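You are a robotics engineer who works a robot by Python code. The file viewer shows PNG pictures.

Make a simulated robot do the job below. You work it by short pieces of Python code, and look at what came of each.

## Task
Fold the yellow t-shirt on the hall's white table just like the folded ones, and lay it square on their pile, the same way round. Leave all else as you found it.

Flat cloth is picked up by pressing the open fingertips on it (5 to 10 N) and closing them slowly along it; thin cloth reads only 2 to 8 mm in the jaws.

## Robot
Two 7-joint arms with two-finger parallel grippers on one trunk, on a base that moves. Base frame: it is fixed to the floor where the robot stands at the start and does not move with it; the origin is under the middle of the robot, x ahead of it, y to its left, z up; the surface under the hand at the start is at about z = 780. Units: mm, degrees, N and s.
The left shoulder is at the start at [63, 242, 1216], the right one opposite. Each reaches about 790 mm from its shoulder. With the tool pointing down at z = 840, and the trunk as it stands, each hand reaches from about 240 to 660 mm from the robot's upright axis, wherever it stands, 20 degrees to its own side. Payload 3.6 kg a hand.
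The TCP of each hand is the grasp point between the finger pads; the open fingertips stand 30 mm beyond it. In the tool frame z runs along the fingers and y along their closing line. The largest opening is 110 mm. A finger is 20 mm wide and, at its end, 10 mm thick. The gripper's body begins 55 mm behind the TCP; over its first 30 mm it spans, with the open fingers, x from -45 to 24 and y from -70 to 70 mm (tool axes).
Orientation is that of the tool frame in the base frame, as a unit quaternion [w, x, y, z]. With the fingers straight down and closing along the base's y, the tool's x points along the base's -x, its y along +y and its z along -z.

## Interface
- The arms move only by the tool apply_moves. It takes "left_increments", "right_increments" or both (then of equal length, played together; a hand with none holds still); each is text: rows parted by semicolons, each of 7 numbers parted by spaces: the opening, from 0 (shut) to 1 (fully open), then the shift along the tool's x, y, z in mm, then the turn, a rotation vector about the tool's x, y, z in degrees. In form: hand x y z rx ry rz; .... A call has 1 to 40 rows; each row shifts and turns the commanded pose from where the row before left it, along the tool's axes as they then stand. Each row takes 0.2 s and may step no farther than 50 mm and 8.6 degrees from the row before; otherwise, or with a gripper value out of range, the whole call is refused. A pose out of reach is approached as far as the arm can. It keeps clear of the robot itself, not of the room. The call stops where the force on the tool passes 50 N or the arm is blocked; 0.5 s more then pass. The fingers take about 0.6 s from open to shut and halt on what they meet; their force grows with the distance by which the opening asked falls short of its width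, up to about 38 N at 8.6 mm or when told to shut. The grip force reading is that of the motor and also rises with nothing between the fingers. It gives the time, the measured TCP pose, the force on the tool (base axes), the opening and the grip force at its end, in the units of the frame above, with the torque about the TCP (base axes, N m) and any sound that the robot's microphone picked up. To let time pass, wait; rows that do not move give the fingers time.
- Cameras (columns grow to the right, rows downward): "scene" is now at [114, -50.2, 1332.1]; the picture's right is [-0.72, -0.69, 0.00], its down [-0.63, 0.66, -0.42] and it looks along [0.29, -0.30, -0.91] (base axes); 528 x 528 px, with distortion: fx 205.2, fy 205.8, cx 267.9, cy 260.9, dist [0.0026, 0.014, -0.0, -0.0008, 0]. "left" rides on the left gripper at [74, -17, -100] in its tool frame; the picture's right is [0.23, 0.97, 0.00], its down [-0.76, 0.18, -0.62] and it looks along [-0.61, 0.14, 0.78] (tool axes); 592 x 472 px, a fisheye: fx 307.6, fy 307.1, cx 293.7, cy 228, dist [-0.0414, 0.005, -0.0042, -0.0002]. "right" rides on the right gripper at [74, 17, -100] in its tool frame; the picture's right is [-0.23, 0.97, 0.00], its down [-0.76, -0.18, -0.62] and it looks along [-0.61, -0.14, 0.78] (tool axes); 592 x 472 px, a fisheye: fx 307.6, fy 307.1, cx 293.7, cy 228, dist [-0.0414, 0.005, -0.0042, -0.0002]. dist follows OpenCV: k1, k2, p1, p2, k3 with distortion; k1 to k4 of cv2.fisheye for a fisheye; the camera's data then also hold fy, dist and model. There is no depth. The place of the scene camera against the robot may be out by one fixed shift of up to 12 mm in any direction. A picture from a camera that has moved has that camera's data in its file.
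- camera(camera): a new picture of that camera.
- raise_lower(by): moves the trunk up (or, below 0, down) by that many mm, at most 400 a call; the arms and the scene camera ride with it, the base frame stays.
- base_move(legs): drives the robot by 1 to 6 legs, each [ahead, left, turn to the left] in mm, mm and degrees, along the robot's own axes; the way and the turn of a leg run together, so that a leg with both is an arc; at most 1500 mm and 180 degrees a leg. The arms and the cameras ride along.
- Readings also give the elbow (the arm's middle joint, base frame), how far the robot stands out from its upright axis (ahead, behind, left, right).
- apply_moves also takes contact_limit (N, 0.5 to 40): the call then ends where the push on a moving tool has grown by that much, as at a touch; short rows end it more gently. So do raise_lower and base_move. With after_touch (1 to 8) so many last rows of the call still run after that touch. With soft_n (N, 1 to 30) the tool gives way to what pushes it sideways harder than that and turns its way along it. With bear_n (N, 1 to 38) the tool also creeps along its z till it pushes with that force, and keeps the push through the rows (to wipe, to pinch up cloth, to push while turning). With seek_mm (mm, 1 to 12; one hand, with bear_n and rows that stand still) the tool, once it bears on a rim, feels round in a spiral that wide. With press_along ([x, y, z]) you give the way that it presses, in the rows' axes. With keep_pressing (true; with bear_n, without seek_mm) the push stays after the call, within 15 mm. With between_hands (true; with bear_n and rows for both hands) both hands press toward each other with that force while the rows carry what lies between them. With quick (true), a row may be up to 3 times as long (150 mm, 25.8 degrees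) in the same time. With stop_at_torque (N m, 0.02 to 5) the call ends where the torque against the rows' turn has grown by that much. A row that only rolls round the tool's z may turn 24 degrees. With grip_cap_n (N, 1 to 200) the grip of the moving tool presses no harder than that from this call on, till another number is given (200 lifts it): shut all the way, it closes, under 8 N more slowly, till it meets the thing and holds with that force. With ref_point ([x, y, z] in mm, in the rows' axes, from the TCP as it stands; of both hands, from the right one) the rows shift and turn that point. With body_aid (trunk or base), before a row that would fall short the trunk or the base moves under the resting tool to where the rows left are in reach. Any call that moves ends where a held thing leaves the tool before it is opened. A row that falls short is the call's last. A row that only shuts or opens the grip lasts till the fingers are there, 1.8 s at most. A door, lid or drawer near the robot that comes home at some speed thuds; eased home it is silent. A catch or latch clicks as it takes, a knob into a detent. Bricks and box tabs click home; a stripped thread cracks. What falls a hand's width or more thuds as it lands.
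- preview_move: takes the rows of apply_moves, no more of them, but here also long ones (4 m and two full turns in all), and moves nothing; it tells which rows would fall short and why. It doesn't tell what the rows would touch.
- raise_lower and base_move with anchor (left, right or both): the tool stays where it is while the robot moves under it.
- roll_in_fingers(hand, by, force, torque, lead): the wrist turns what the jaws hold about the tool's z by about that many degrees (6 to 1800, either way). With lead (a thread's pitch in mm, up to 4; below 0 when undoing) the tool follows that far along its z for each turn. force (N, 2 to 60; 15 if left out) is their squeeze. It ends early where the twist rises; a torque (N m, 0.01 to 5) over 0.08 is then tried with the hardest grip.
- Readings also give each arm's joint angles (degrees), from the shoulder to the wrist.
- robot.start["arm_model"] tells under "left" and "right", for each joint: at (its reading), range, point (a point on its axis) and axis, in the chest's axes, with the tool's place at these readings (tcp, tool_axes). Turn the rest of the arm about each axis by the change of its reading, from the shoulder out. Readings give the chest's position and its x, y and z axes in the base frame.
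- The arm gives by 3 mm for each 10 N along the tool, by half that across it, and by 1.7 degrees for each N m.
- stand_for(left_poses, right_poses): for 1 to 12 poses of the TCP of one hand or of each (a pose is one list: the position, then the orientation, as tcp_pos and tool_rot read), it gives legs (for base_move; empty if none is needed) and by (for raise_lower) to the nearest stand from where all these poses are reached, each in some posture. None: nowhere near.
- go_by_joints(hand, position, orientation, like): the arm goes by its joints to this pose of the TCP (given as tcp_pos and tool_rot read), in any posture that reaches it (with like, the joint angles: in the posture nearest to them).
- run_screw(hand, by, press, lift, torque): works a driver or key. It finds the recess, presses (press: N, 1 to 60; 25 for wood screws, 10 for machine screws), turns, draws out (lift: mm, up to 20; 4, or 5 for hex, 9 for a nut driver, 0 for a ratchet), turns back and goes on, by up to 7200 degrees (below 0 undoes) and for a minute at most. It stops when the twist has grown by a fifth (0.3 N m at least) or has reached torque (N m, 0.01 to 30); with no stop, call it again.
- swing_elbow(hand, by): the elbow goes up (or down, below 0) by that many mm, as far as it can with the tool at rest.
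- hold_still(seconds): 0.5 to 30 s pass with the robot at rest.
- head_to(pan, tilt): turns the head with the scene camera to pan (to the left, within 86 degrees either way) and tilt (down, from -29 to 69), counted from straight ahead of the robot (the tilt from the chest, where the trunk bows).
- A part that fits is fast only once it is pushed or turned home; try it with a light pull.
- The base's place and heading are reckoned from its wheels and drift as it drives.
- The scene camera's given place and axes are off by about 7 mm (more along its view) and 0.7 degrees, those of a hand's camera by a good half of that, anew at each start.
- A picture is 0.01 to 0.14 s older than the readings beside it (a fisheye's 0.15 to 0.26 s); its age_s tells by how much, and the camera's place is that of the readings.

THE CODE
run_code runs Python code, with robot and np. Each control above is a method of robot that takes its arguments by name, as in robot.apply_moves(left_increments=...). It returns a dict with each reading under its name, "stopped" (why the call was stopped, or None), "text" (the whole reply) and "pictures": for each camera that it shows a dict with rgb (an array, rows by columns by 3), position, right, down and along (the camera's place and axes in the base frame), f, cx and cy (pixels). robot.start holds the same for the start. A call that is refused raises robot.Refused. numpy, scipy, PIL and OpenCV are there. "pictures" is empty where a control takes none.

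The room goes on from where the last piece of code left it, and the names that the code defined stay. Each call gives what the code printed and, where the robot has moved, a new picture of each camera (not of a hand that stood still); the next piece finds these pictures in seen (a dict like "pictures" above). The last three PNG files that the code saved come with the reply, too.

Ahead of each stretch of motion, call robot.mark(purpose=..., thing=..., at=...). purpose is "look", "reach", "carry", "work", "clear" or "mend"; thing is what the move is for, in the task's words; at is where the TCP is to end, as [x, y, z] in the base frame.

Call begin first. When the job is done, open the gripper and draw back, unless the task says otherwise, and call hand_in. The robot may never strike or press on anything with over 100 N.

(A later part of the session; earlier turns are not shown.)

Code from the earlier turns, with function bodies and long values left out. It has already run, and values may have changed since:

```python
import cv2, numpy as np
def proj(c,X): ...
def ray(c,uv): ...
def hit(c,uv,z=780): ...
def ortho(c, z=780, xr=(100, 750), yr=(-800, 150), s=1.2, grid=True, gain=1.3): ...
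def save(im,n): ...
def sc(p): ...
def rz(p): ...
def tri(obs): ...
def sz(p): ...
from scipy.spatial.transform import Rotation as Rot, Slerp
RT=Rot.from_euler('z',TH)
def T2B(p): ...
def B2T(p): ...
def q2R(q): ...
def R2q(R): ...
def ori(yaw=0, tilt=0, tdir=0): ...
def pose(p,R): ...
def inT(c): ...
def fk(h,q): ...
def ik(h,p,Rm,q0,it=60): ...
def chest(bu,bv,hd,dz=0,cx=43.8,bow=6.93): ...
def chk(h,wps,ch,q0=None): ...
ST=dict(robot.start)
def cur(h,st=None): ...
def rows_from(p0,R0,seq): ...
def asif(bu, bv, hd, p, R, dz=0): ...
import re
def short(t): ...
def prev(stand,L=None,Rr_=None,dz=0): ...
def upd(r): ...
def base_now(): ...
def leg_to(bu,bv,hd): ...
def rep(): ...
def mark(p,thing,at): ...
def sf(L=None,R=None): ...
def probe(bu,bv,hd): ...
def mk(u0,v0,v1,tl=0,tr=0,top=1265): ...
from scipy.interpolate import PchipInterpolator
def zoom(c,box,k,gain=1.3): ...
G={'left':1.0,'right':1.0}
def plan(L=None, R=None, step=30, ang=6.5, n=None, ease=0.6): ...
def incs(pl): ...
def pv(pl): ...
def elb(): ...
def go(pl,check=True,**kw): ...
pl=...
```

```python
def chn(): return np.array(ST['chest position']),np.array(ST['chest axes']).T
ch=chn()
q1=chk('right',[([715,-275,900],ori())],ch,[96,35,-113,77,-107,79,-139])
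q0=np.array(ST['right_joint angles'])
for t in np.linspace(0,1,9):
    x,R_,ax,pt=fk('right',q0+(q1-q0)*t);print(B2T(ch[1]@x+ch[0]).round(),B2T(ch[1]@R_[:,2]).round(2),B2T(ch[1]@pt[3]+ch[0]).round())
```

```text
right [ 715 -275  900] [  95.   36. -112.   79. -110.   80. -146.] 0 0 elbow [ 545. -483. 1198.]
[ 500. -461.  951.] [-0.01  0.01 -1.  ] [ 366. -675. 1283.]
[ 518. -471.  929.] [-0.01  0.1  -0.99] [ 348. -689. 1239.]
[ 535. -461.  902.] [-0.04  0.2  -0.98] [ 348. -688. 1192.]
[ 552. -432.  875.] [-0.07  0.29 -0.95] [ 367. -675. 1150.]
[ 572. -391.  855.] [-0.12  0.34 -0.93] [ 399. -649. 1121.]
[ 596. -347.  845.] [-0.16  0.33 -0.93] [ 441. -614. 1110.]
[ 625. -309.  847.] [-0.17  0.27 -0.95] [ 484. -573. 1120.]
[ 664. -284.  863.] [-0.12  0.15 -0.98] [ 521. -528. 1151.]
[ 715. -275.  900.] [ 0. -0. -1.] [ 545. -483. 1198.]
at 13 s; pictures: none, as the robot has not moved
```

```python
q1=chk('right',[([690,-300,960],ori(3))],ch,[96,35,-113,77,-107,79,-139])
mark('reach','hem corners of the yellow t-shirt',[722,-263,810])
pp=pose([690,-300,960],ori(3))
r=upd(robot.go_by_joints(hand='right',position=pp[:3],orientation=pp[3:],like=[float(x) for x in q1]));rep();elb()
pl=plan(L=[([455,-205,930],ori(4),.65),([425,-263,835],ori(),.455)],R=[([712,-275,900],ori(1),.65),([722,-263,835],ori(),.455)],step=36)
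r=go(pl)
```

```text
right [ 690 -300  960] [ 104.   44. -112.   92. -110.   86. -147.] 0 0 elbow [ 529. -525. 1235.]
left [ 529.8  -77.7 1020. ] z [ 0.01  0.   -1.  ] y [-0.24  0.97  0.  ] F [0.1, 0.0, -0.3] w 110.0 ff 0.0 [125.6, 3.8, -123.3, 100.8, -81.9, 67.6, -118.0]
right [ 690.8 -299.7  959.8] z [-0.01 -0.   -1.  ] y [-0.05  1.   -0.  ] F [-0.2, 0.0, 0.2] w 110.0 ff 0.0 [102.9, 43.7, -111.2, 91.5, -111.1, 86.9, -147.9]
base [ 124.4 -175.4   14.3] chest [ 168. -164. 1220.] stopped None t 17.2
elbows [ 403.  140. 1354.] [ 529. -524. 1233.]
10 rows: every row is in reach
["left joints allow a turn about the tool's z of: [60.0, -300.0]", "right joints allow a turn about the tool's z of: [340.0, -20.0]", 'stops so far: 1']
left [ 424.9 -263.1  834.9] z [-0.  0. -1.] y [-0.01  1.    0.  ] F [-0.1, 0.3, -0.2] w 49.9 ff 0.1 [85.2, -23.1, -118.0, 82.7, -120.4, 77.8, -105.3]
right [ 722.6 -262.3  835. ] z [ 0.01  0.   -1.  ] y [-0.  1.  0.] F [-0.1, 0.1, 0.1] w 49.9 ff 0.1 [86.7, 29.8, -110.6, 68.6, -109.9, 73.6, -146.4]
base [ 124.4 -175.4   14.3] chest [ 169. -163. 1219.] stopped None t 19.7
elbows [ 4.250e+02 -1.000e+00  1.148e+03] [ 547. -454. 1156.]
at 20 s; pictures: scene, right, left
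```

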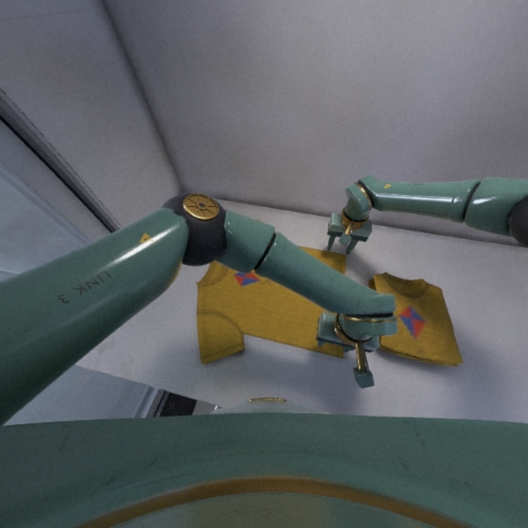

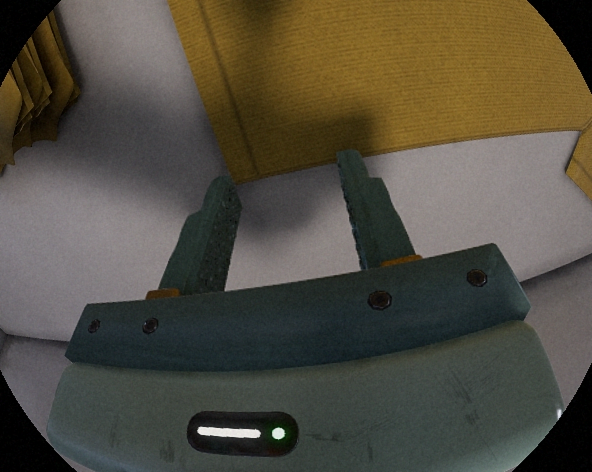

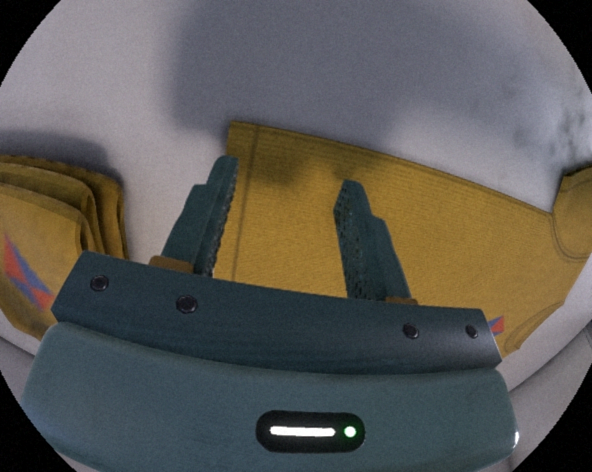

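```python
P5=dict(seen)
def foot(h,pics=None,z=782,half=70,s=5,tgt=None,w=None,gain=1.8):
    pics=pics or seen;c=inT(pics[h]);p,R=cur(h);M=(RT.inv()*R).as_matrix()
    xr=(p[0]-half,p[0]+half);yr=(p[1]-half,p[1]+half)
    im=ortho(c,z,xr,yr,s,gain=gain);w=w or ST[h+'_grip_width']
    if tgt is not None: p=np.array(tgt,float)
    for sg in(-1,1):
        q=[p+M[:,0]*a+M[:,1]*sg*b for a,b in((-10,w/2),(10,w/2),(10,w/2+10),(-10,w/2+10))]
        cv2.polylines(im,[np.int32([[(yr[1]-x[1])*s,(xr[1]-x[0])*s] for x in q])],True,(255,0,0),1)
    return im
save(np.hstack([foot('left'),foot('right')]),'a.png')
save(zoom(seen['right'],(0,0,120,190),6,2.4),'b.png')
save(zoom(seen['left'],(0,130,160,330),6,2.0),'c.png')
print(hit(inT(seen['left']),[(229,122)],781),hit(inT(seen['right']),[(234,184)],781))
```

```text
[[ 409.7266667  -302.17005489  781.        ]] [[ 731.31792583 -300.49671958  781.        ]]
at 20 s; pictures: a.png, b.png, c.png
```

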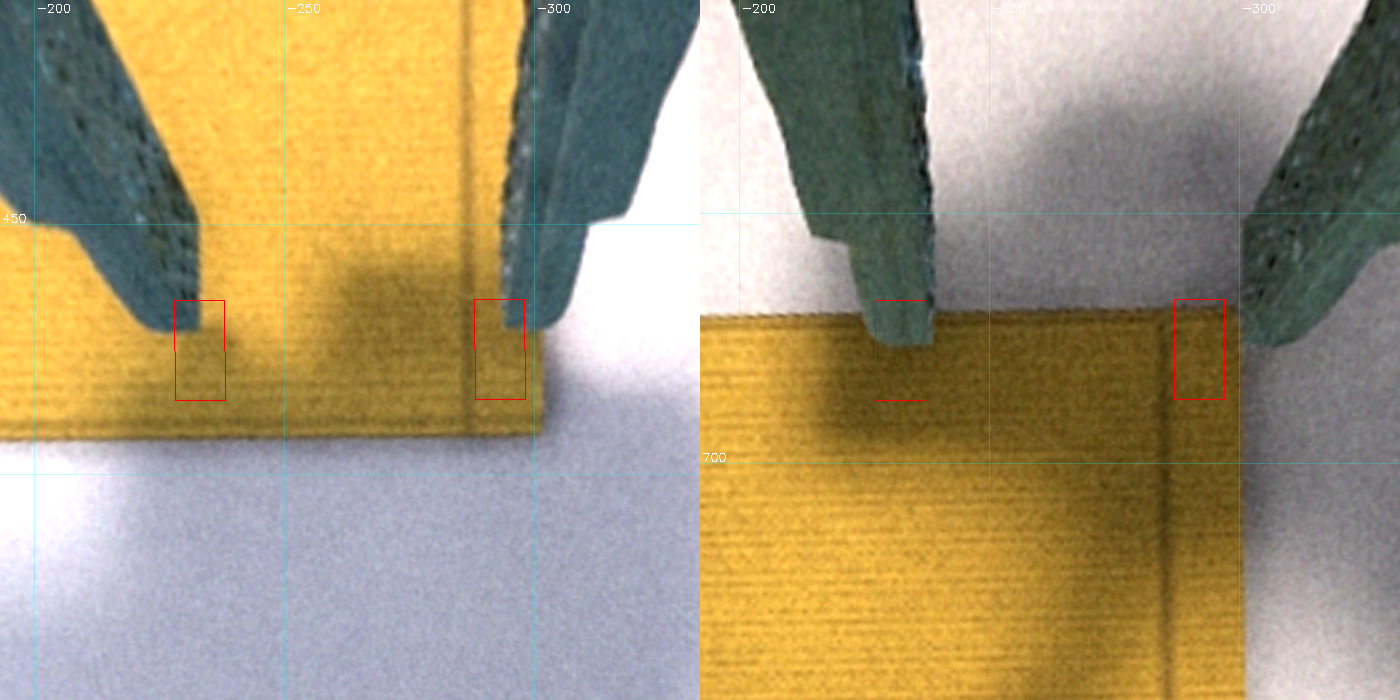

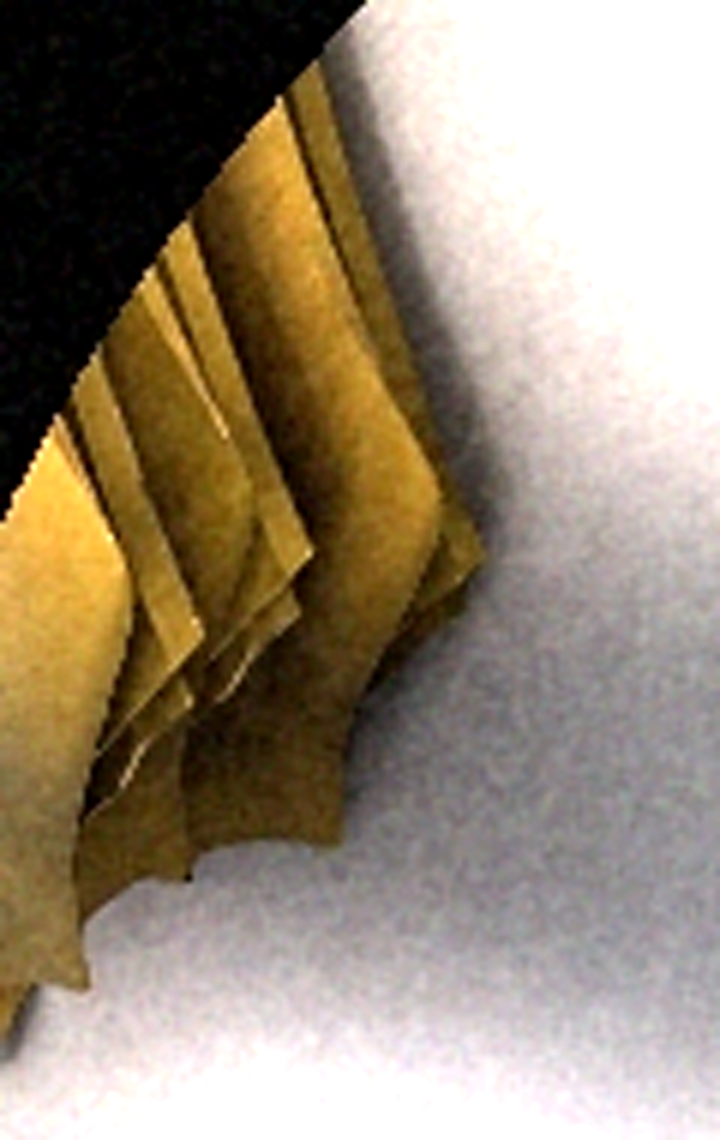

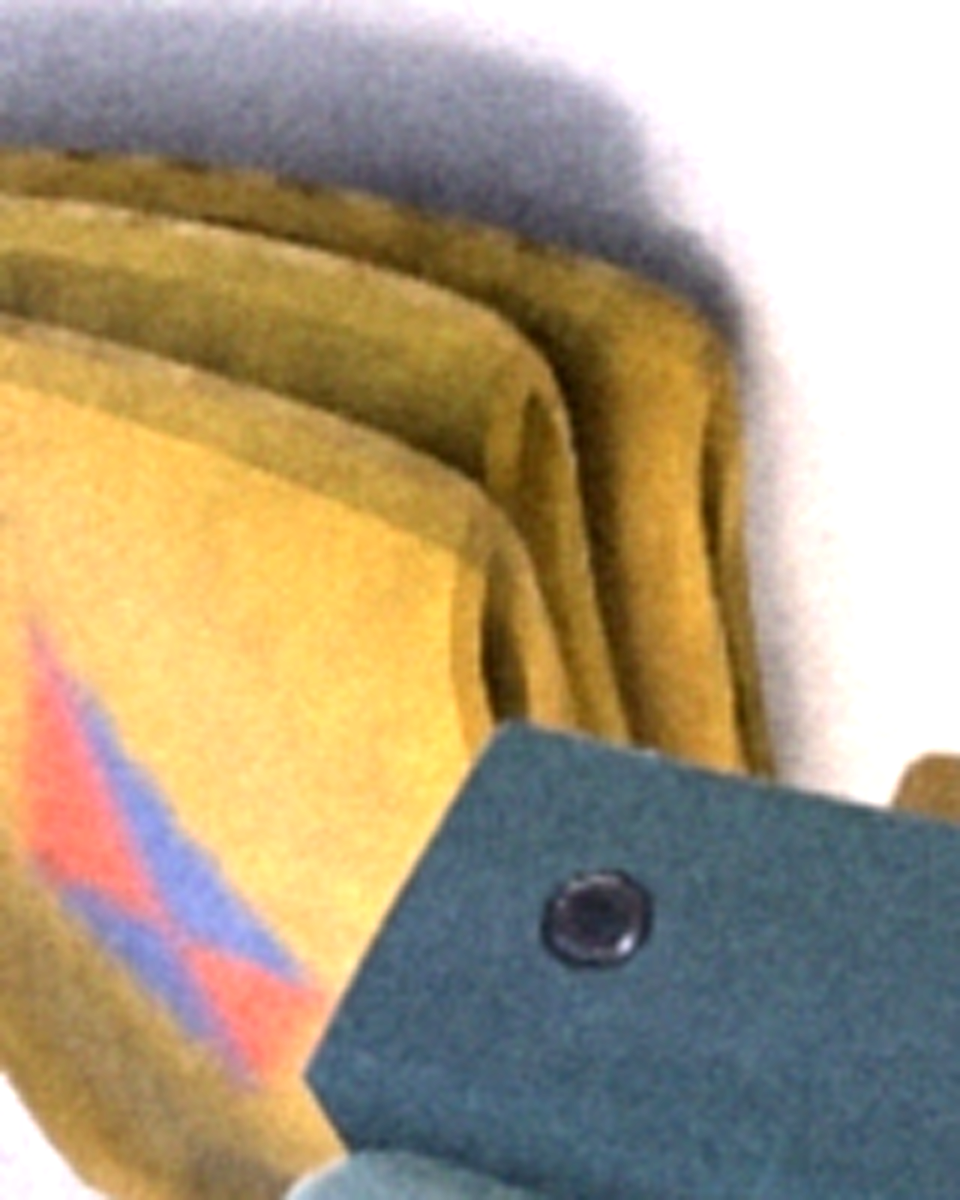

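```python
r=go(plan(L=[([425,-264,815],ori(),.455)],R=[([715,-263,815],ori(),.455)],step=12))
def still(gs): return '; '.join('%.3f 0 0 0 0 0 0'%g for g in gs)
def raw(**kw):
    r=upd(robot.apply_moves(**kw))
    ex=[l for l in r['text'].split('\n') if not re.match(r'(t|left_\w+.*|right_\w+.*|trunk tr.*|robot x.*|stands out|chest \w+|head pan.*|.*joints allow.*):',l)]
    print(ex);rep();return r
r=raw(left_increments=still([.455]*3),right_increments=still([.455]*3),bear_n=7)
```

```text
3 rows: every row is in reach
["left joints allow a turn about the tool's z of: [60.0, -300.0]", "right joints allow a turn about the tool's z of: [340.0, -20.0]", 'stops so far: 1']
left [ 425.5 -264.1  815. ] z [-0.   -0.01 -1.  ] y [ 0.    1.   -0.01] F [0.1, -0.3, -0.4] w 49.9 ff 0.0 [79.3, -21.8, -116.9, 80.2, -126.7, 80.2, -108.4]
right [ 714.8 -262.9  815. ] z [-0.  0. -1.] y [-0.  1.  0.] F [-0.1, -0.1, 0.5] w 49.9 ff 0.0 [84.4, 29.3, -110.7, 67.8, -110.2, 71.8, -145.6]
base [ 124.4 -175.4   14.3] chest [ 169. -163. 1219.] stopped None t 20.8
elbows [ 418.    3. 1119.] [ 545. -452. 1145.]
['stops so far: 1']
left [ 424.9 -264.2  810. ] z [ 0.   -0.01 -1.  ] y [ 0.    1.   -0.01] F [0.7, 0.1, 4.2] w 49.9 ff 0.0 [78.6, -22.1, -117.4, 79.3, -126.8, 79.6, -108.5]
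right [ 714.6 -262.9  810. ] z [-0. -0. -1.] y [-0.  1. -0.] F [-0.4, -0.6, 4.9] w 49.9 ff 0.3 [83.7, 28.8, -110.7, 66.8, -110.1, 71.4, -145.8]
base [ 124.4 -175.4   14.3] chest [ 168. -163. 1219.] stopped None t 21.7
at 22 s; pictures: scene, right, left
```

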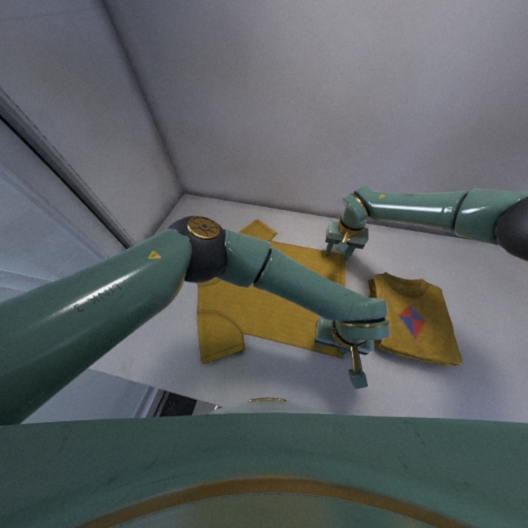

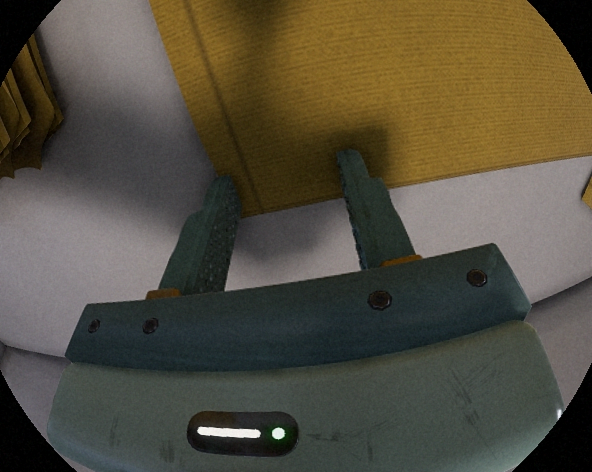

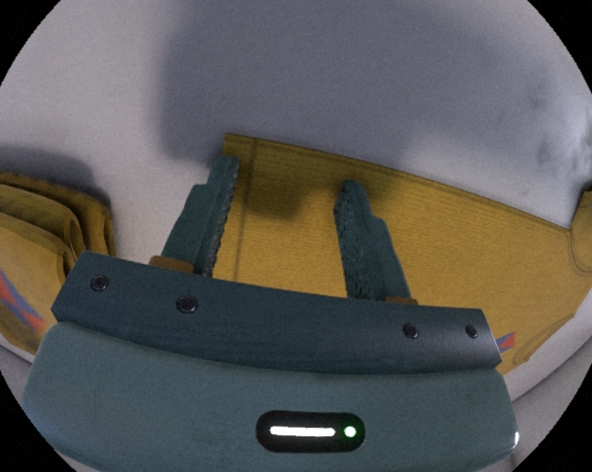

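```python
mark('work','pinch the hem corners of the yellow t-shirt',[715,-263,810])
gs=[.455,.455]+list(np.linspace(.455,0,11)[1:])+[0,0]
r=raw(left_increments=still(gs),right_increments=still(gs),bear_n=7);G.update(left=0,right=0)
```

```text
['stops so far: 1']
left [ 424.6 -264.6  810. ] z [ 0.01 -0.01 -1.  ] y [ 0.01  1.   -0.01] F [0.7, -0.1, 9.7] w 5.1 ff 4.8 [78.8, -22.2, -117.7, 79.6, -126.8, 79.0, -107.9]
right [ 714.6 -262.4  810. ] z [-0. -0. -1.] y [ 0.  1. -0.] F [-0.8, -0.1, 5.5] w 3.9 ff 37.9 [83.8, 28.5, -110.9, 66.4, -110.0, 71.8, -145.8]
base [ 124.4 -175.4   14.3] chest [ 168. -163. 1219.] stopped None t 36.0
at 36 s; pictures: scene, right, left
```

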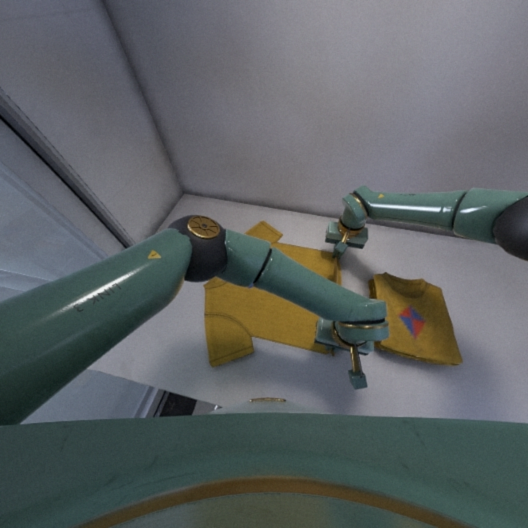

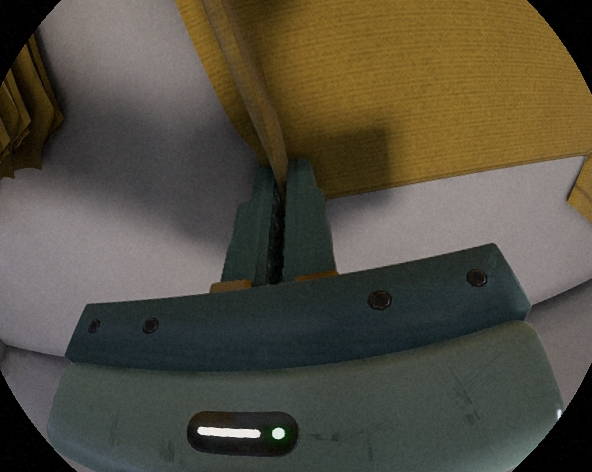

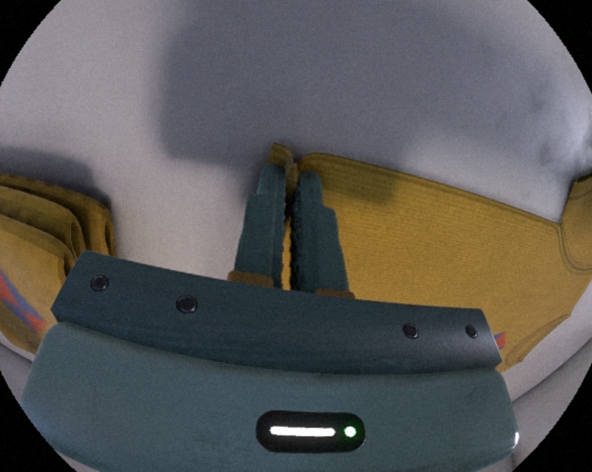

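```python
r=robot.camera(camera='left');print({k:r[k] for k in r if 'grip' in k or 'finger' in k})
def lift(u1,v1,tl,tr,top=1255,yl=0,yr=0):
    L=[([425,-264,860],ori(),0),([425,(-264+v1)/2,1050],ori(yl/2,tl/2),0),([u1,v1,top],ori(yl,tl),0)]
    R=[([715,-263,860],ori(),0),([715,(-264+v1)/2,1050],ori(yr/2,tr/2),0),([u1+290,v1,top],ori(yr,tr),0)]
    return plan(L,R,step=24,ease=.5)
for a in [(425,-264,0,15),(425,-290,0,15),(425,-320,0,15),(410,-300,0,15),(410,-300,15,15),(425,-320,15,15),(425,-320,-15,15)]:
    print(a);pv(lift(*a))
```

```text
{}
(425, -264, 0, 15)
22 rows: every row is in reach
(425, -290, 0, 15)
22 rows: every row is in reach
(425, -320, 0, 15)
22 rows: left hand would fall short: row 14, 16, 19, 22 (row 14: joint 2 at its end (1 is at the shoulder); short by 24.0 mm and 1.0 degrees; no clear posture reaches the last pose from here; it does with the base -71.0 mm ahead and -71.0 to the left; it does with the tool turned by [-14.0, 6.0, 0.0] degrees about the base axes)
(410, -300, 0, 15)
22 rows: every row is in reach
(410, -300, 15, 15)
22 rows: every row is in reach
(425, -320, 15, 15)
22 rows: left hand would fall short: row 13, 21 (row 13: joint 2 at its end (1 is at the shoulder); short by 9.0 mm and 2.0 degrees; no clear posture reaches the last pose from here; it does with the base -71.0 mm ahead and -71.0 to the left; it does with the tool turned by [-13.0, 6.0, -4.0] degrees about the base axes)
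(425, -320, -15, 15)
22 rows: left hand would fall short: row 13, 14, 15, 16, 17, 18, 20, 22 (row 13: joint 2 at its end (1 is at the shoulder); short by 17.0 mm and 1.0 degrees; no clear posture reaches the last pose from here; it does with the base -71.0 mm ahead and -71.0 to the left; it does with the tool turned by [-13.0, 6.0, 4.0] degrees about the base axes)
at 36 s; pictures: scene
```

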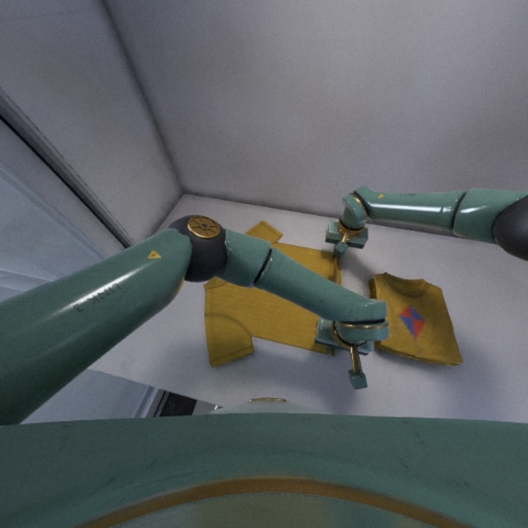

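```python
mark('work','turn the yellow t-shirt over',[700,-298,1220])
r=go(plan([([425,-264,890],ori(),0)],[([715,-263,890],ori(),0)],step=15))
```

```text
7 rows: every row is in reach
["left joints allow a turn about the tool's z of: [60.0, -300.0]", "right joints allow a turn about the tool's z of: [340.0, -30.0]", 'stops so far: 1']
left [ 426.2 -264.   886.3] z [-0.01  0.   -1.  ] y [0. 1. 0.] F [0.1, -0.1, -0.7] w 5.1 ff 4.5 [86.9, -20.2, -108.7, 87.7, -125.0, 89.3, -109.9]
right [ 715.  -263.8  887.6] z [-0.  0. -1.] y [0. 1. 0.] F [-0.1, 0.2, 0.1] w 3.9 ff 37.9 [93.6, 33.6, -111.1, 77.1, -109.7, 79.1, -145.1]
base [ 124.4 -175.4   14.3] chest [ 169. -163. 1218.] stopped None t 37.8
elbows [ 431.   13. 1157.] [ 548. -473. 1189.]
at 38 s; pictures: scene, right, left
```

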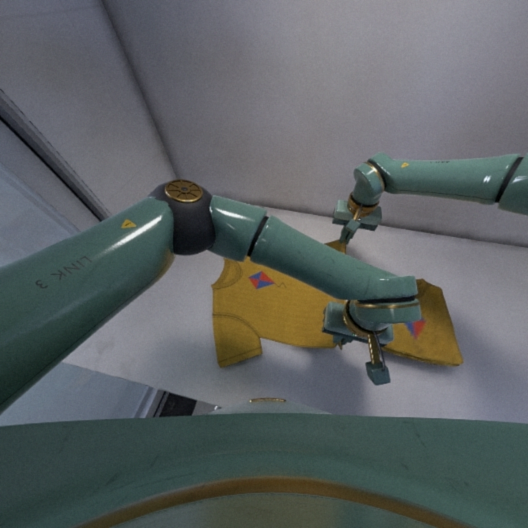

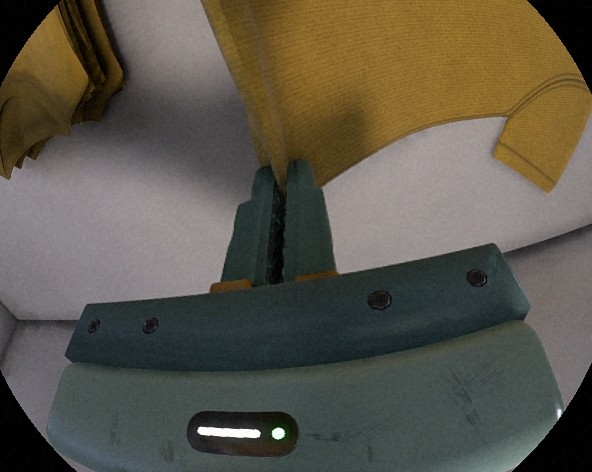

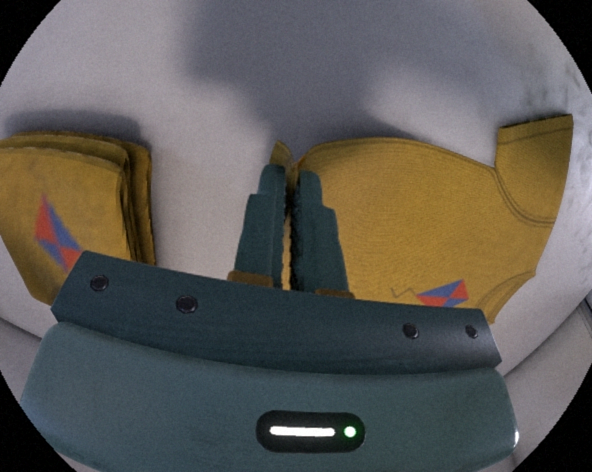

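```python
for u1,v1,tr in [(400,-305,0),(405,-300,0),(405,-300,6),(410,-300,10)]:
    pl=plan([([418,-285,1050],ori(),0),([u1,v1,1222],ori(),0)],[([708,-284,1050],ori(0,tr/2),0),([u1+290,v1,1222],ori(0,tr),0)],step=24,ease=.6)
    if pv(pl): print(u1,v1,tr);r=go(pl,check=False);break
```

```text
18 rows: every row is in reach
400 -305 0
["left joints allow a turn about the tool's z of: [40.0, -290.0]", "right joints allow a turn about the tool's z of: [360.0, 0.0]", 'stops so far: 1']
left [ 399.2 -304.9 1222.3] z [ 0.01  0.   -1.  ] y [-0.  1.  0.] F [-0.2, -0.5, -0.8] w 5.1 ff 4.4 [132.6, -23.7, -78.4, 77.1, -95.7, 114.3, -126.5]
right [ 689.1 -304.7 1222. ] z [ 0. -0. -1.] y [-0.  1. -0.] F [0.0, 0.4, -0.3] w 3.9 ff 38.2 [134.7, 39.1, -113.1, 81.6, -102.8, 119.3, -168.5]
base [ 124.4 -175.4   14.3] chest [ 169. -163. 1219.] stopped None t 42.0
elbows [ 378.  -18. 1381.] [ 493. -513. 1366.]
at 42 s; pictures: scene, right, left
```

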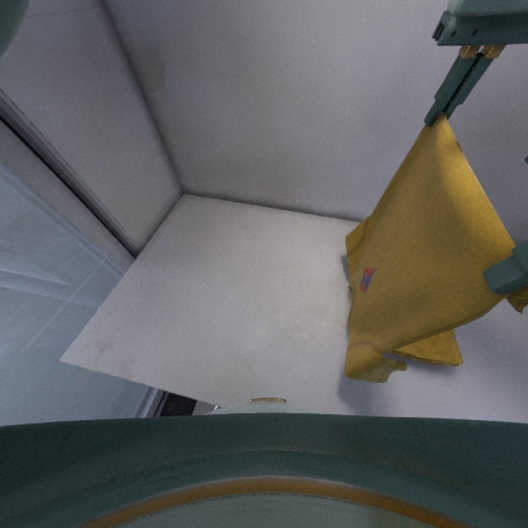

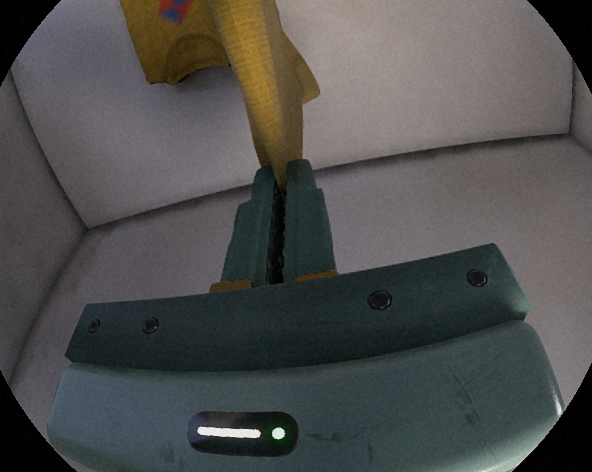

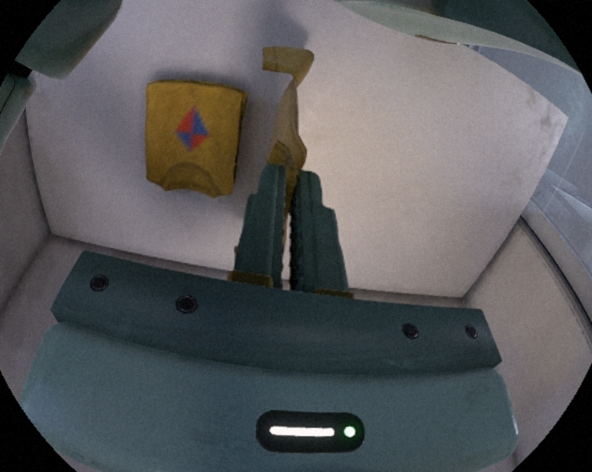

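```python
P6=dict(seen)
save(zoom(seen['scene'],(310,190,480,420),5,1.8),'a.png')
save(zoom(seen['left'],(220,0,360,200),5,1.8),'b.png')
print(tri([(inT(seen['scene']),(406,368)),(inT(seen['left']),(263,48))]))
for v1 in(-100,-50,0):
  print(v1);pv(plan([([400,-275,1200],ori(),0),([395,v1,1222-(v1+305)*.93],ori(),0)],[([690,-275,1200],ori(),0),([685,v1,1222-(v1+305)*.93],ori(),0)],step=22))
```

```text
(array([ 368.27594886, -345.51370546,  971.64161359]), [np.float64(5.4), np.float64(5.8)])
-100
16 rows: left hand would fall short: row 11, 12, 13, 14, 15, 16 (row 11: the arm would meet the robot's body; short by 17.0 mm and 0.0 degrees; the last pose is in reach with the trunk moved by -100.0 mm)
-50
20 rows: left hand would fall short: row 11, 12, 13, 14, 15, 16, 17, 18, 19, 20 (row 11: the arm would meet the robot's body; short by 4.0 mm and 0.0 degrees; the last pose is in reach with the trunk moved by 50.0 mm)
0
23 rows: left hand would fall short: row 12, 13, 14, 15, 16, 17, 18, 19, 20, 21, 22, 23 (row 12: the arm would meet the robot's body; short by 23.0 mm and 0.0 degrees; another posture of the arm reaches the last pose)
at 46 s; pictures: scene, a.png, b.png
```

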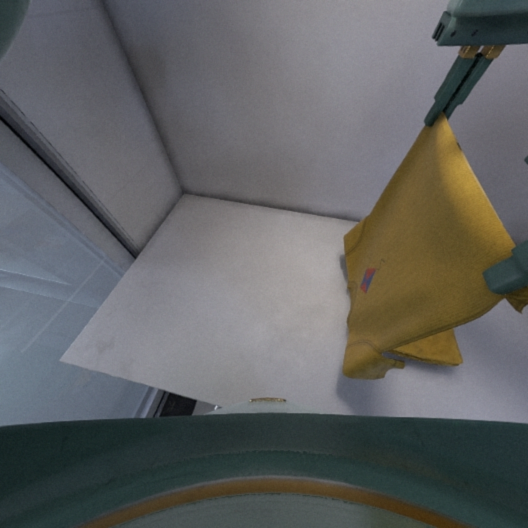

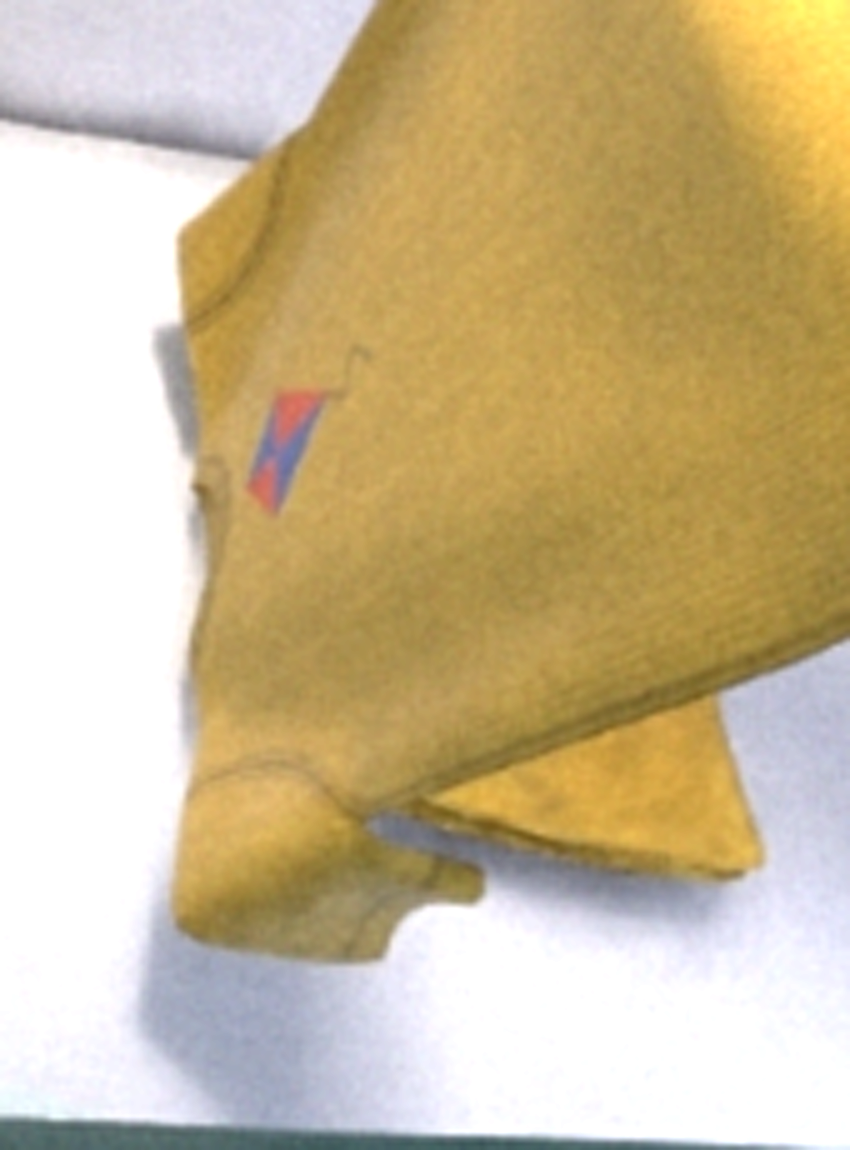

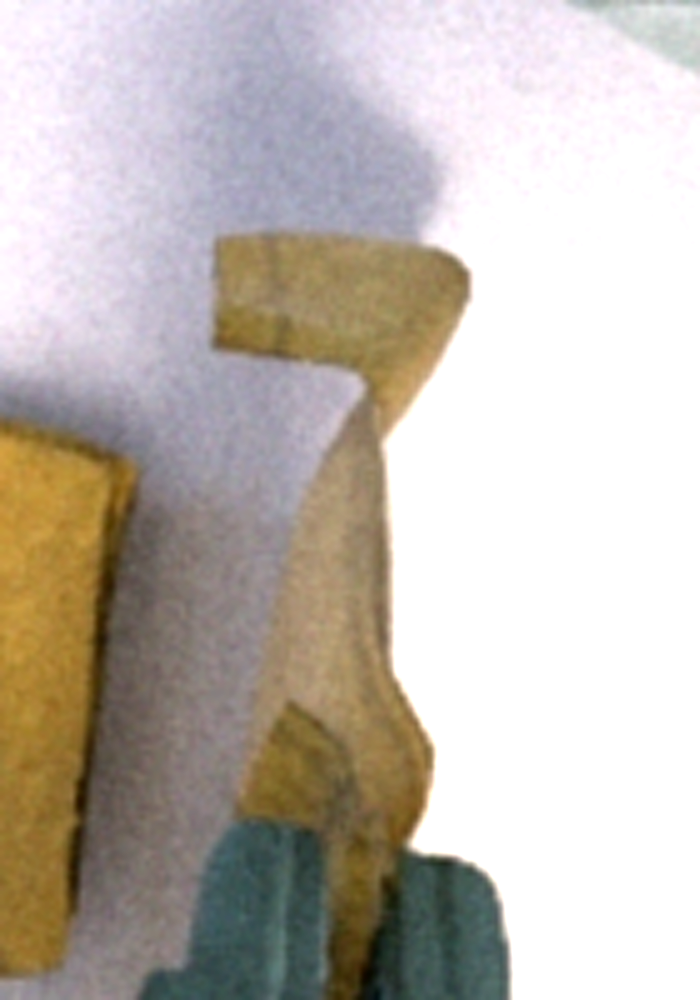

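```python
mark('work','lay the yellow t-shirt face down',[705,115,815])
for u1 in(410,415,420,426):
    pl=plan([([u1-3,-265,1196],ori(),0),([u1,-75,1025],ori(),0)],[([u1+287,-265,1196],ori(),0),([u1+290,-75,1025],ori(),0)],step=22)
    if pv(pl): print(u1);r=go(pl,check=False);break
```

```text
17 rows: every row is in reach
410
["left joints allow a turn about the tool's z of: [60.0, -320.0]", "right joints allow a turn about the tool's z of: [330.0, -20.0]", 'stops so far: 1']
left [ 409.2  -75.9 1023.6] z [-0.01  0.   -1.  ] y [0. 1. 0.] F [0.3, -0.6, -0.7] w 5.1 ff 4.8 [108.6, 16.4, -100.5, 127.3, -112.5, 92.7, -112.4]
right [ 700.1  -74.4 1025. ] z [ 0.    0.01 -1.  ] y [0.   1.   0.01] F [-0.2, 0.2, 0.1] w 3.9 ff 38.0 [105.0, 5.5, -106.7, 58.0, -103.8, 96.5, -145.1]
base [ 124.4 -175.4   14.3] chest [ 169. -163. 1219.] stopped None t 50.1
elbows [ 408.  207. 1274.] [ 548. -320. 1253.]
at 50 s; pictures: scene, right, left
```

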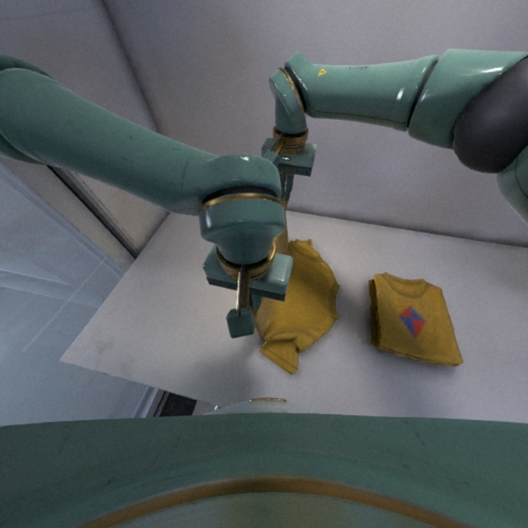

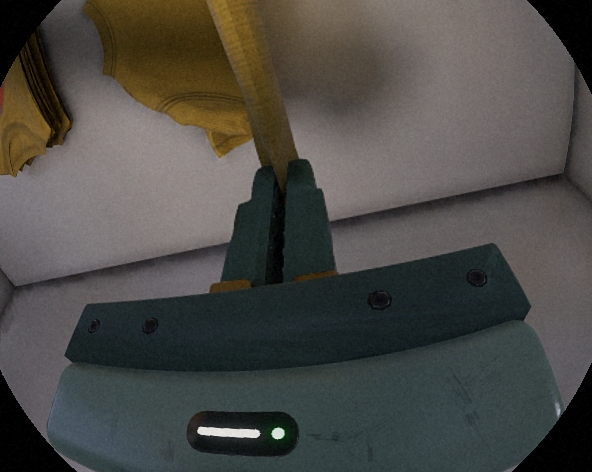

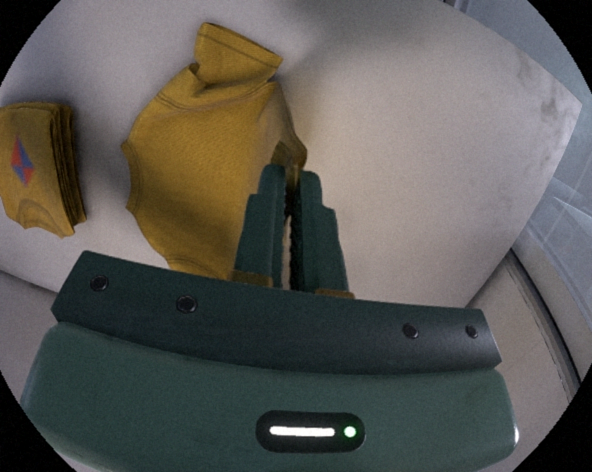

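```python
save(ortho(inT(seen['left']),z=782,xr=(250,850),yr=(-400,100),s=1.8),'a.png')
l=leg_to(122,-160,43);print(l)
r=upd(robot.base_move(legs=[l],anchor='both'));print(r['stopped']);rep();elb()
```

```text
[5.3, 14.8, 28.7]
None
left [ 409.8  -76.6 1024.1] z [-0.01 -0.   -1.  ] y [ 0.  1. -0.] F [0.0, 0.0, -1.0] w 5.1 ff 4.7 [108.3, -6.7, -98.3, 107.6, -109.2, 92.6, -130.5]
right [ 700.9  -76.4 1024.9] z [-0.  0. -1.] y [0. 1. 0.] F [-0.3, 0.3, -0.2] w 3.9 ff 38.1 [111.3, 45.1, -111.0, 92.9, -108.5, 94.2, -127.9]
base [ 124.2 -160.7   35.5] chest [ 161. -137. 1219.] stopped None t 54.3
elbows [ 321.  193. 1273.] [ 624. -352. 1266.]
at 54 s; pictures: scene, a.png
```

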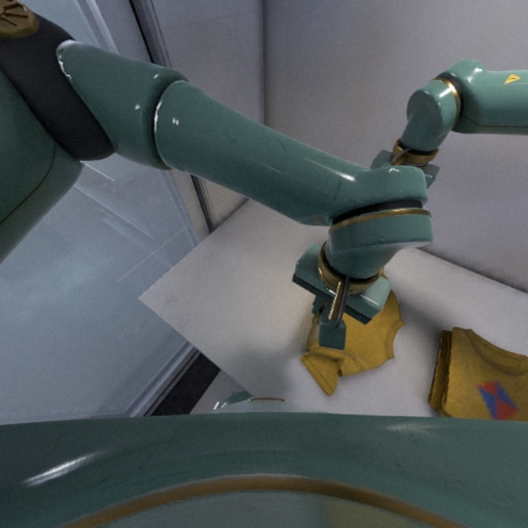

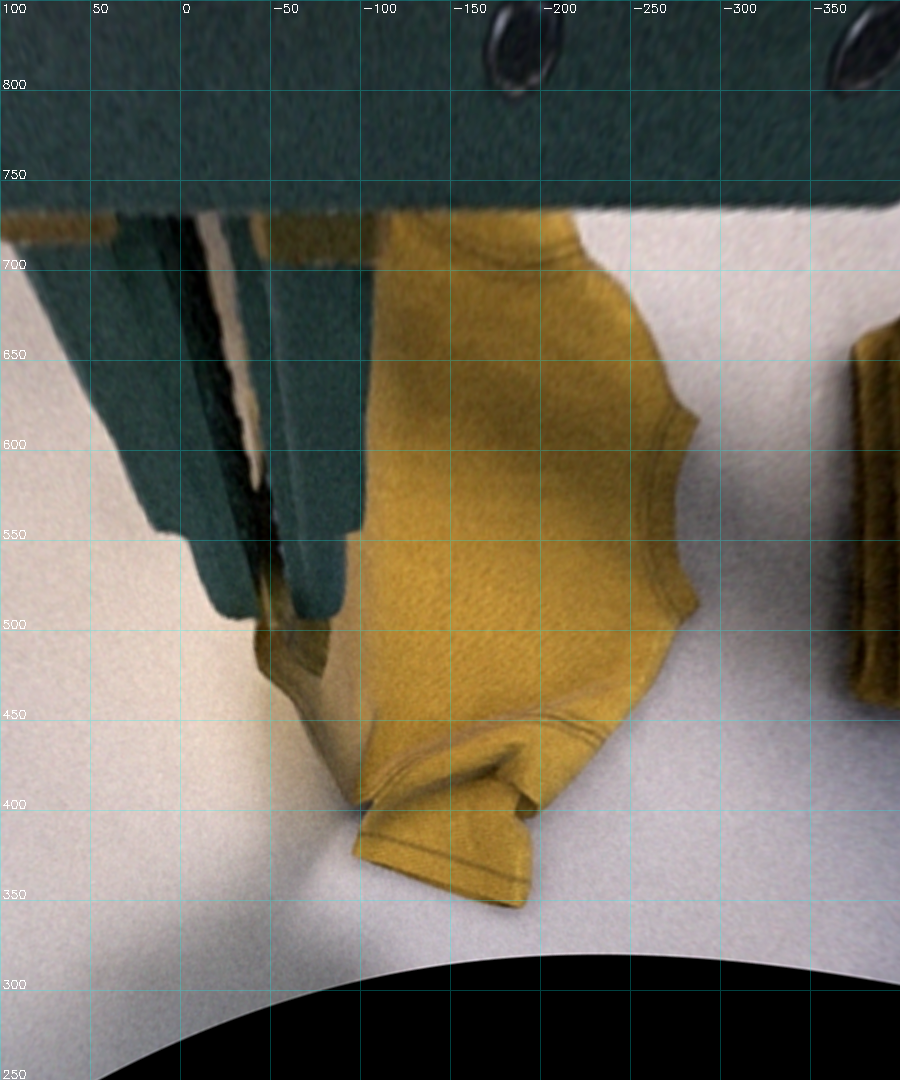

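```python
print(r['text'][-400:])
def fin(t,u=408,v=106):
    R_=ori(0,t,-90);z=RT.inv().apply(R_.apply([0,0,1]))
    e=np.array([u,v,787.])-30*z
    return [([u,30,925],ori(0,t/2,-90),0),(e,R_,0)]
for t in(0,15,30):
    print(t);pv(plan(fin(t),fin(t,698),step=20))
```

```text
3, 45.1, -111.0, 92.9, -108.5, 94.2, -127.9]
right_elbow: [440.0, -565.1, 1266.1]
trunk travel left (down, up): [-332.0, 431.0]
robot x, y, heading: [52.6, -196.2, 12.8]
stands out: [570.0, 300.0, 300.0, 520.0]
chest position: [95.5, -188.4, 1218.6]
chest axes: [[0.9689, 0.216, -0.121], [-0.2176, 0.976, 0.0005], [0.1182, 0.0259, 0.9927]]
head pan, tilt: [0.0, 55.0]
stops so far: 1
cut short: leg 1
0
17 rows: right hand would fall short: row 17 (row 17: the arm is stretched; short by 10.0 mm and 0.0 degrees; the last pose is in reach with the trunk moved by -100.0 mm)
15
18 rows: right hand would fall short: row 14, 15, 16, 17, 18 (row 14: the arm is stretched; short by 16.0 mm and 1.0 degrees; the last pose is in reach with the trunk moved by -200.0 mm)
30
18 rows: left hand would fall short: row 16, 17, 18 (row 16: joint 7 at its end (1 is at the shoulder); short by 4.0 mm and 0.0 degrees; another posture of the arm reaches the last pose)
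right hand would fall short: row 12, 13, 14, 15, 16, 17, 18 (row 12: the arm is stretched; short by 18.0 mm and 2.0 degrees; the last pose is in reach with the trunk moved by -300.0 mm)
at 55 s; pictures: scene
```

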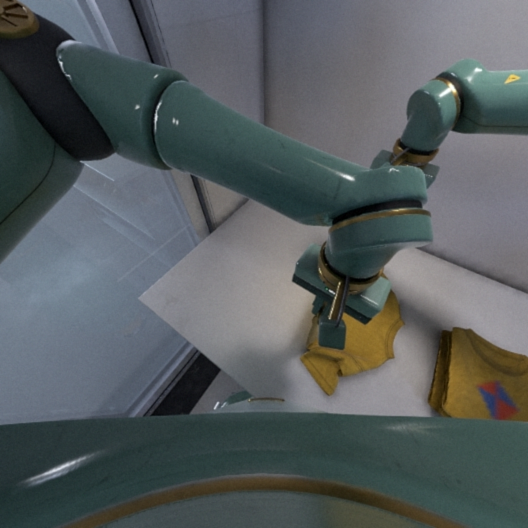

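```python
r=go(plan([([409,20,935],ori(),0)],[([699,20,935],ori(),0)],step=20))
r=upd(robot.raise_lower(by=-100,anchor='both'));print(r['text'][-330:]);rep();elb()
def fin(t,u=408,v=106):
    R_=ori(0,t,-90);z=RT.inv().apply(R_.apply([0,0,1]))
    e=np.array([u,v,787.])-30*z
    return [([u,75,870],ori(0,t/2,-90),0),(e,R_,0)]
for t in(0,10,20):
    print(t);pv(plan(fin(t),fin(t,698),step=18))
```

```text
8 rows: every row is in reach
["left joints allow a turn about the tool's z of: [40.0, -340.0]", "right joints allow a turn about the tool's z of: [320.0, -40.0]", 'stops so far: 1']
left [408.4  20.3 934.8] z [-0. -0. -1.] y [-0.  1. -0.] F [-0.1, -0.4, -0.6] w 5.1 ff 4.7 [101.1, 6.9, -111.2, 111.5, -117.1, 82.1, -134.2]
right [698.2  20.1 935.4] z [-0.    0.01 -1.  ] y [0.   1.   0.01] F [-0.2, -0.1, 0.4] w 3.9 ff 38.6 [97.5, 26.3, -109.1, 71.7, -108.1, 85.6, -125.3]
base [ 124.2 -160.7   35.5] chest [ 160. -137. 1219.] stopped None t 57.0
elbows [ 287.  261. 1229.] [ 619. -247. 1210.]
: [497.0, -493.9, 1168.0]
trunk travel left (down, up): [-232.0, 531.0]
robot x, y, heading: [52.6, -196.2, 12.8]
stands out: [630.0, 300.0, 330.0, 460.0]
chest position: [128.8, -180.8, 1119.4]
chest axes: [[0.9533, 0.2123, -0.215], [-0.2174, 0.9761, 0.0001], [0.2098, 0.0466, 0.9766]]
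head pan, tilt: [0.0, 55.0]
stops so far: 1
left [408.6  20.1 935.4] z [-0. -0. -1.] y [-0.01  1.   -0.  ] F [0.3, -0.1, -1.0] w 5.1 ff 4.9 [115.6, 8.8, -98.8, 119.9, -109.5, 92.9, -133.6]
right [698.2  20.1 935.5] z [-0.  0. -1.] y [0. 1. 0.] F [-0.2, 0.1, -0.2] w 3.9 ff 37.9 [115.1, 32.4, -107.4, 85.8, -107.5, 96.2, -123.0]
base [ 124.2 -160.7   35.5] chest [ 189. -117. 1119.] stopped None t 59.3
elbows [ 302.  283. 1183.] [ 649. -264. 1168.]
0
10 rows: every row is in reach
10
11 rows: every row is in reach
20
11 rows: right hand would fall short: row 11 (row 11: the arm is stretched; short by 8.0 mm and 1.0 degrees; the last pose is in reach with the trunk moved by -150.0 mm)
at 60 s; pictures: scene, right, left
```

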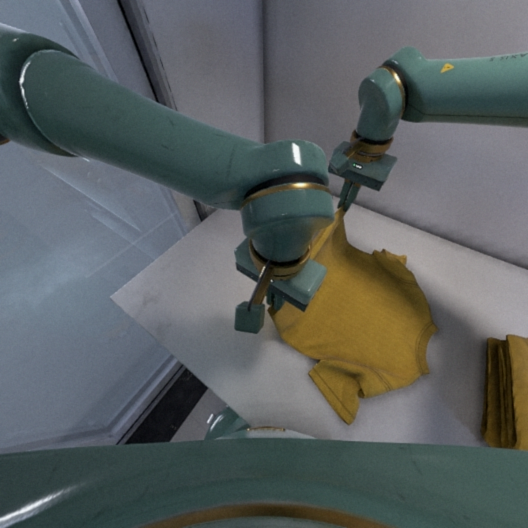

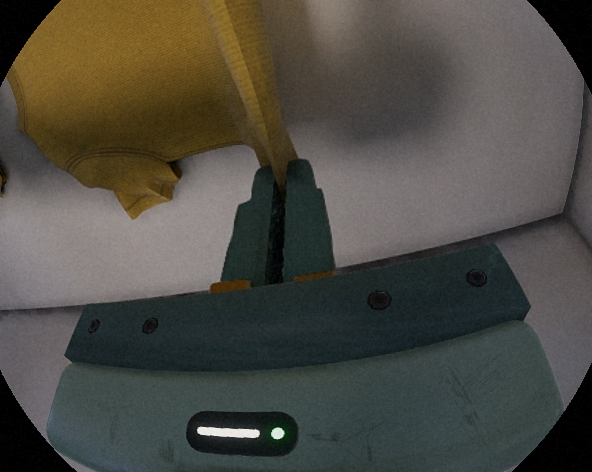

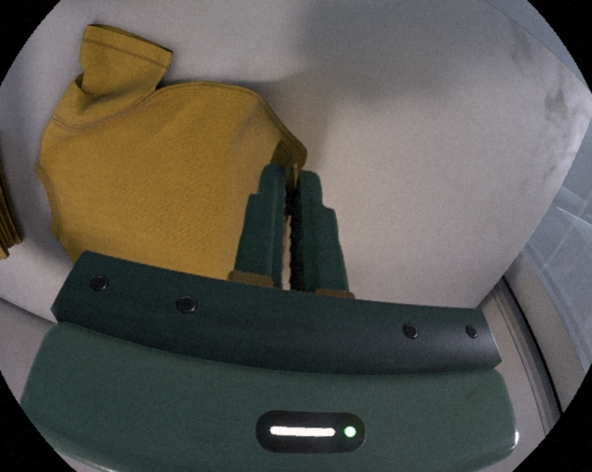

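```python
def fin(t,u=408,v=106,h=790.):
    R_=ori(0,t,-90);z=RT.inv().apply(R_.apply([0,0,1]))
    e=np.array([u,v,h])-30*z
    return [([u,75,872],ori(0,t/2,-90),0),(e,R_,0)]
r=go(plan(fin(14),fin(14,698),step=18))
```

```text
11 rows: every row is in reach
["left joints allow a turn about the tool's z of: [20.0, -360.0]", "right joints allow a turn about the tool's z of: [320.0, -30.0]", 'stops so far: 1']
left [408.2 113.7 819.3] z [ 0.   -0.24 -0.97] y [ 0.    0.97 -0.24] F [0.6, -0.1, -0.9] w 5.1 ff 5.1 [99.5, 29.7, -108.4, 116.3, -113.0, 73.7, -150.7]
right [697.8 112.4 818.3] z [ 0.   -0.24 -0.97] y [-0.    0.97 -0.24] F [-0.1, 0.0, 0.7] w 3.9 ff 37.8 [98.2, -3.2, -117.0, 32.3, -106.7, 103.5, -143.2]
base [ 124.2 -160.7   35.5] chest [ 189. -117. 1119.] stopped None t 62.8
elbows [ 221.  361. 1092.] [ 570.  -90. 1080.]
at 63 s; pictures: scene, right, left
```

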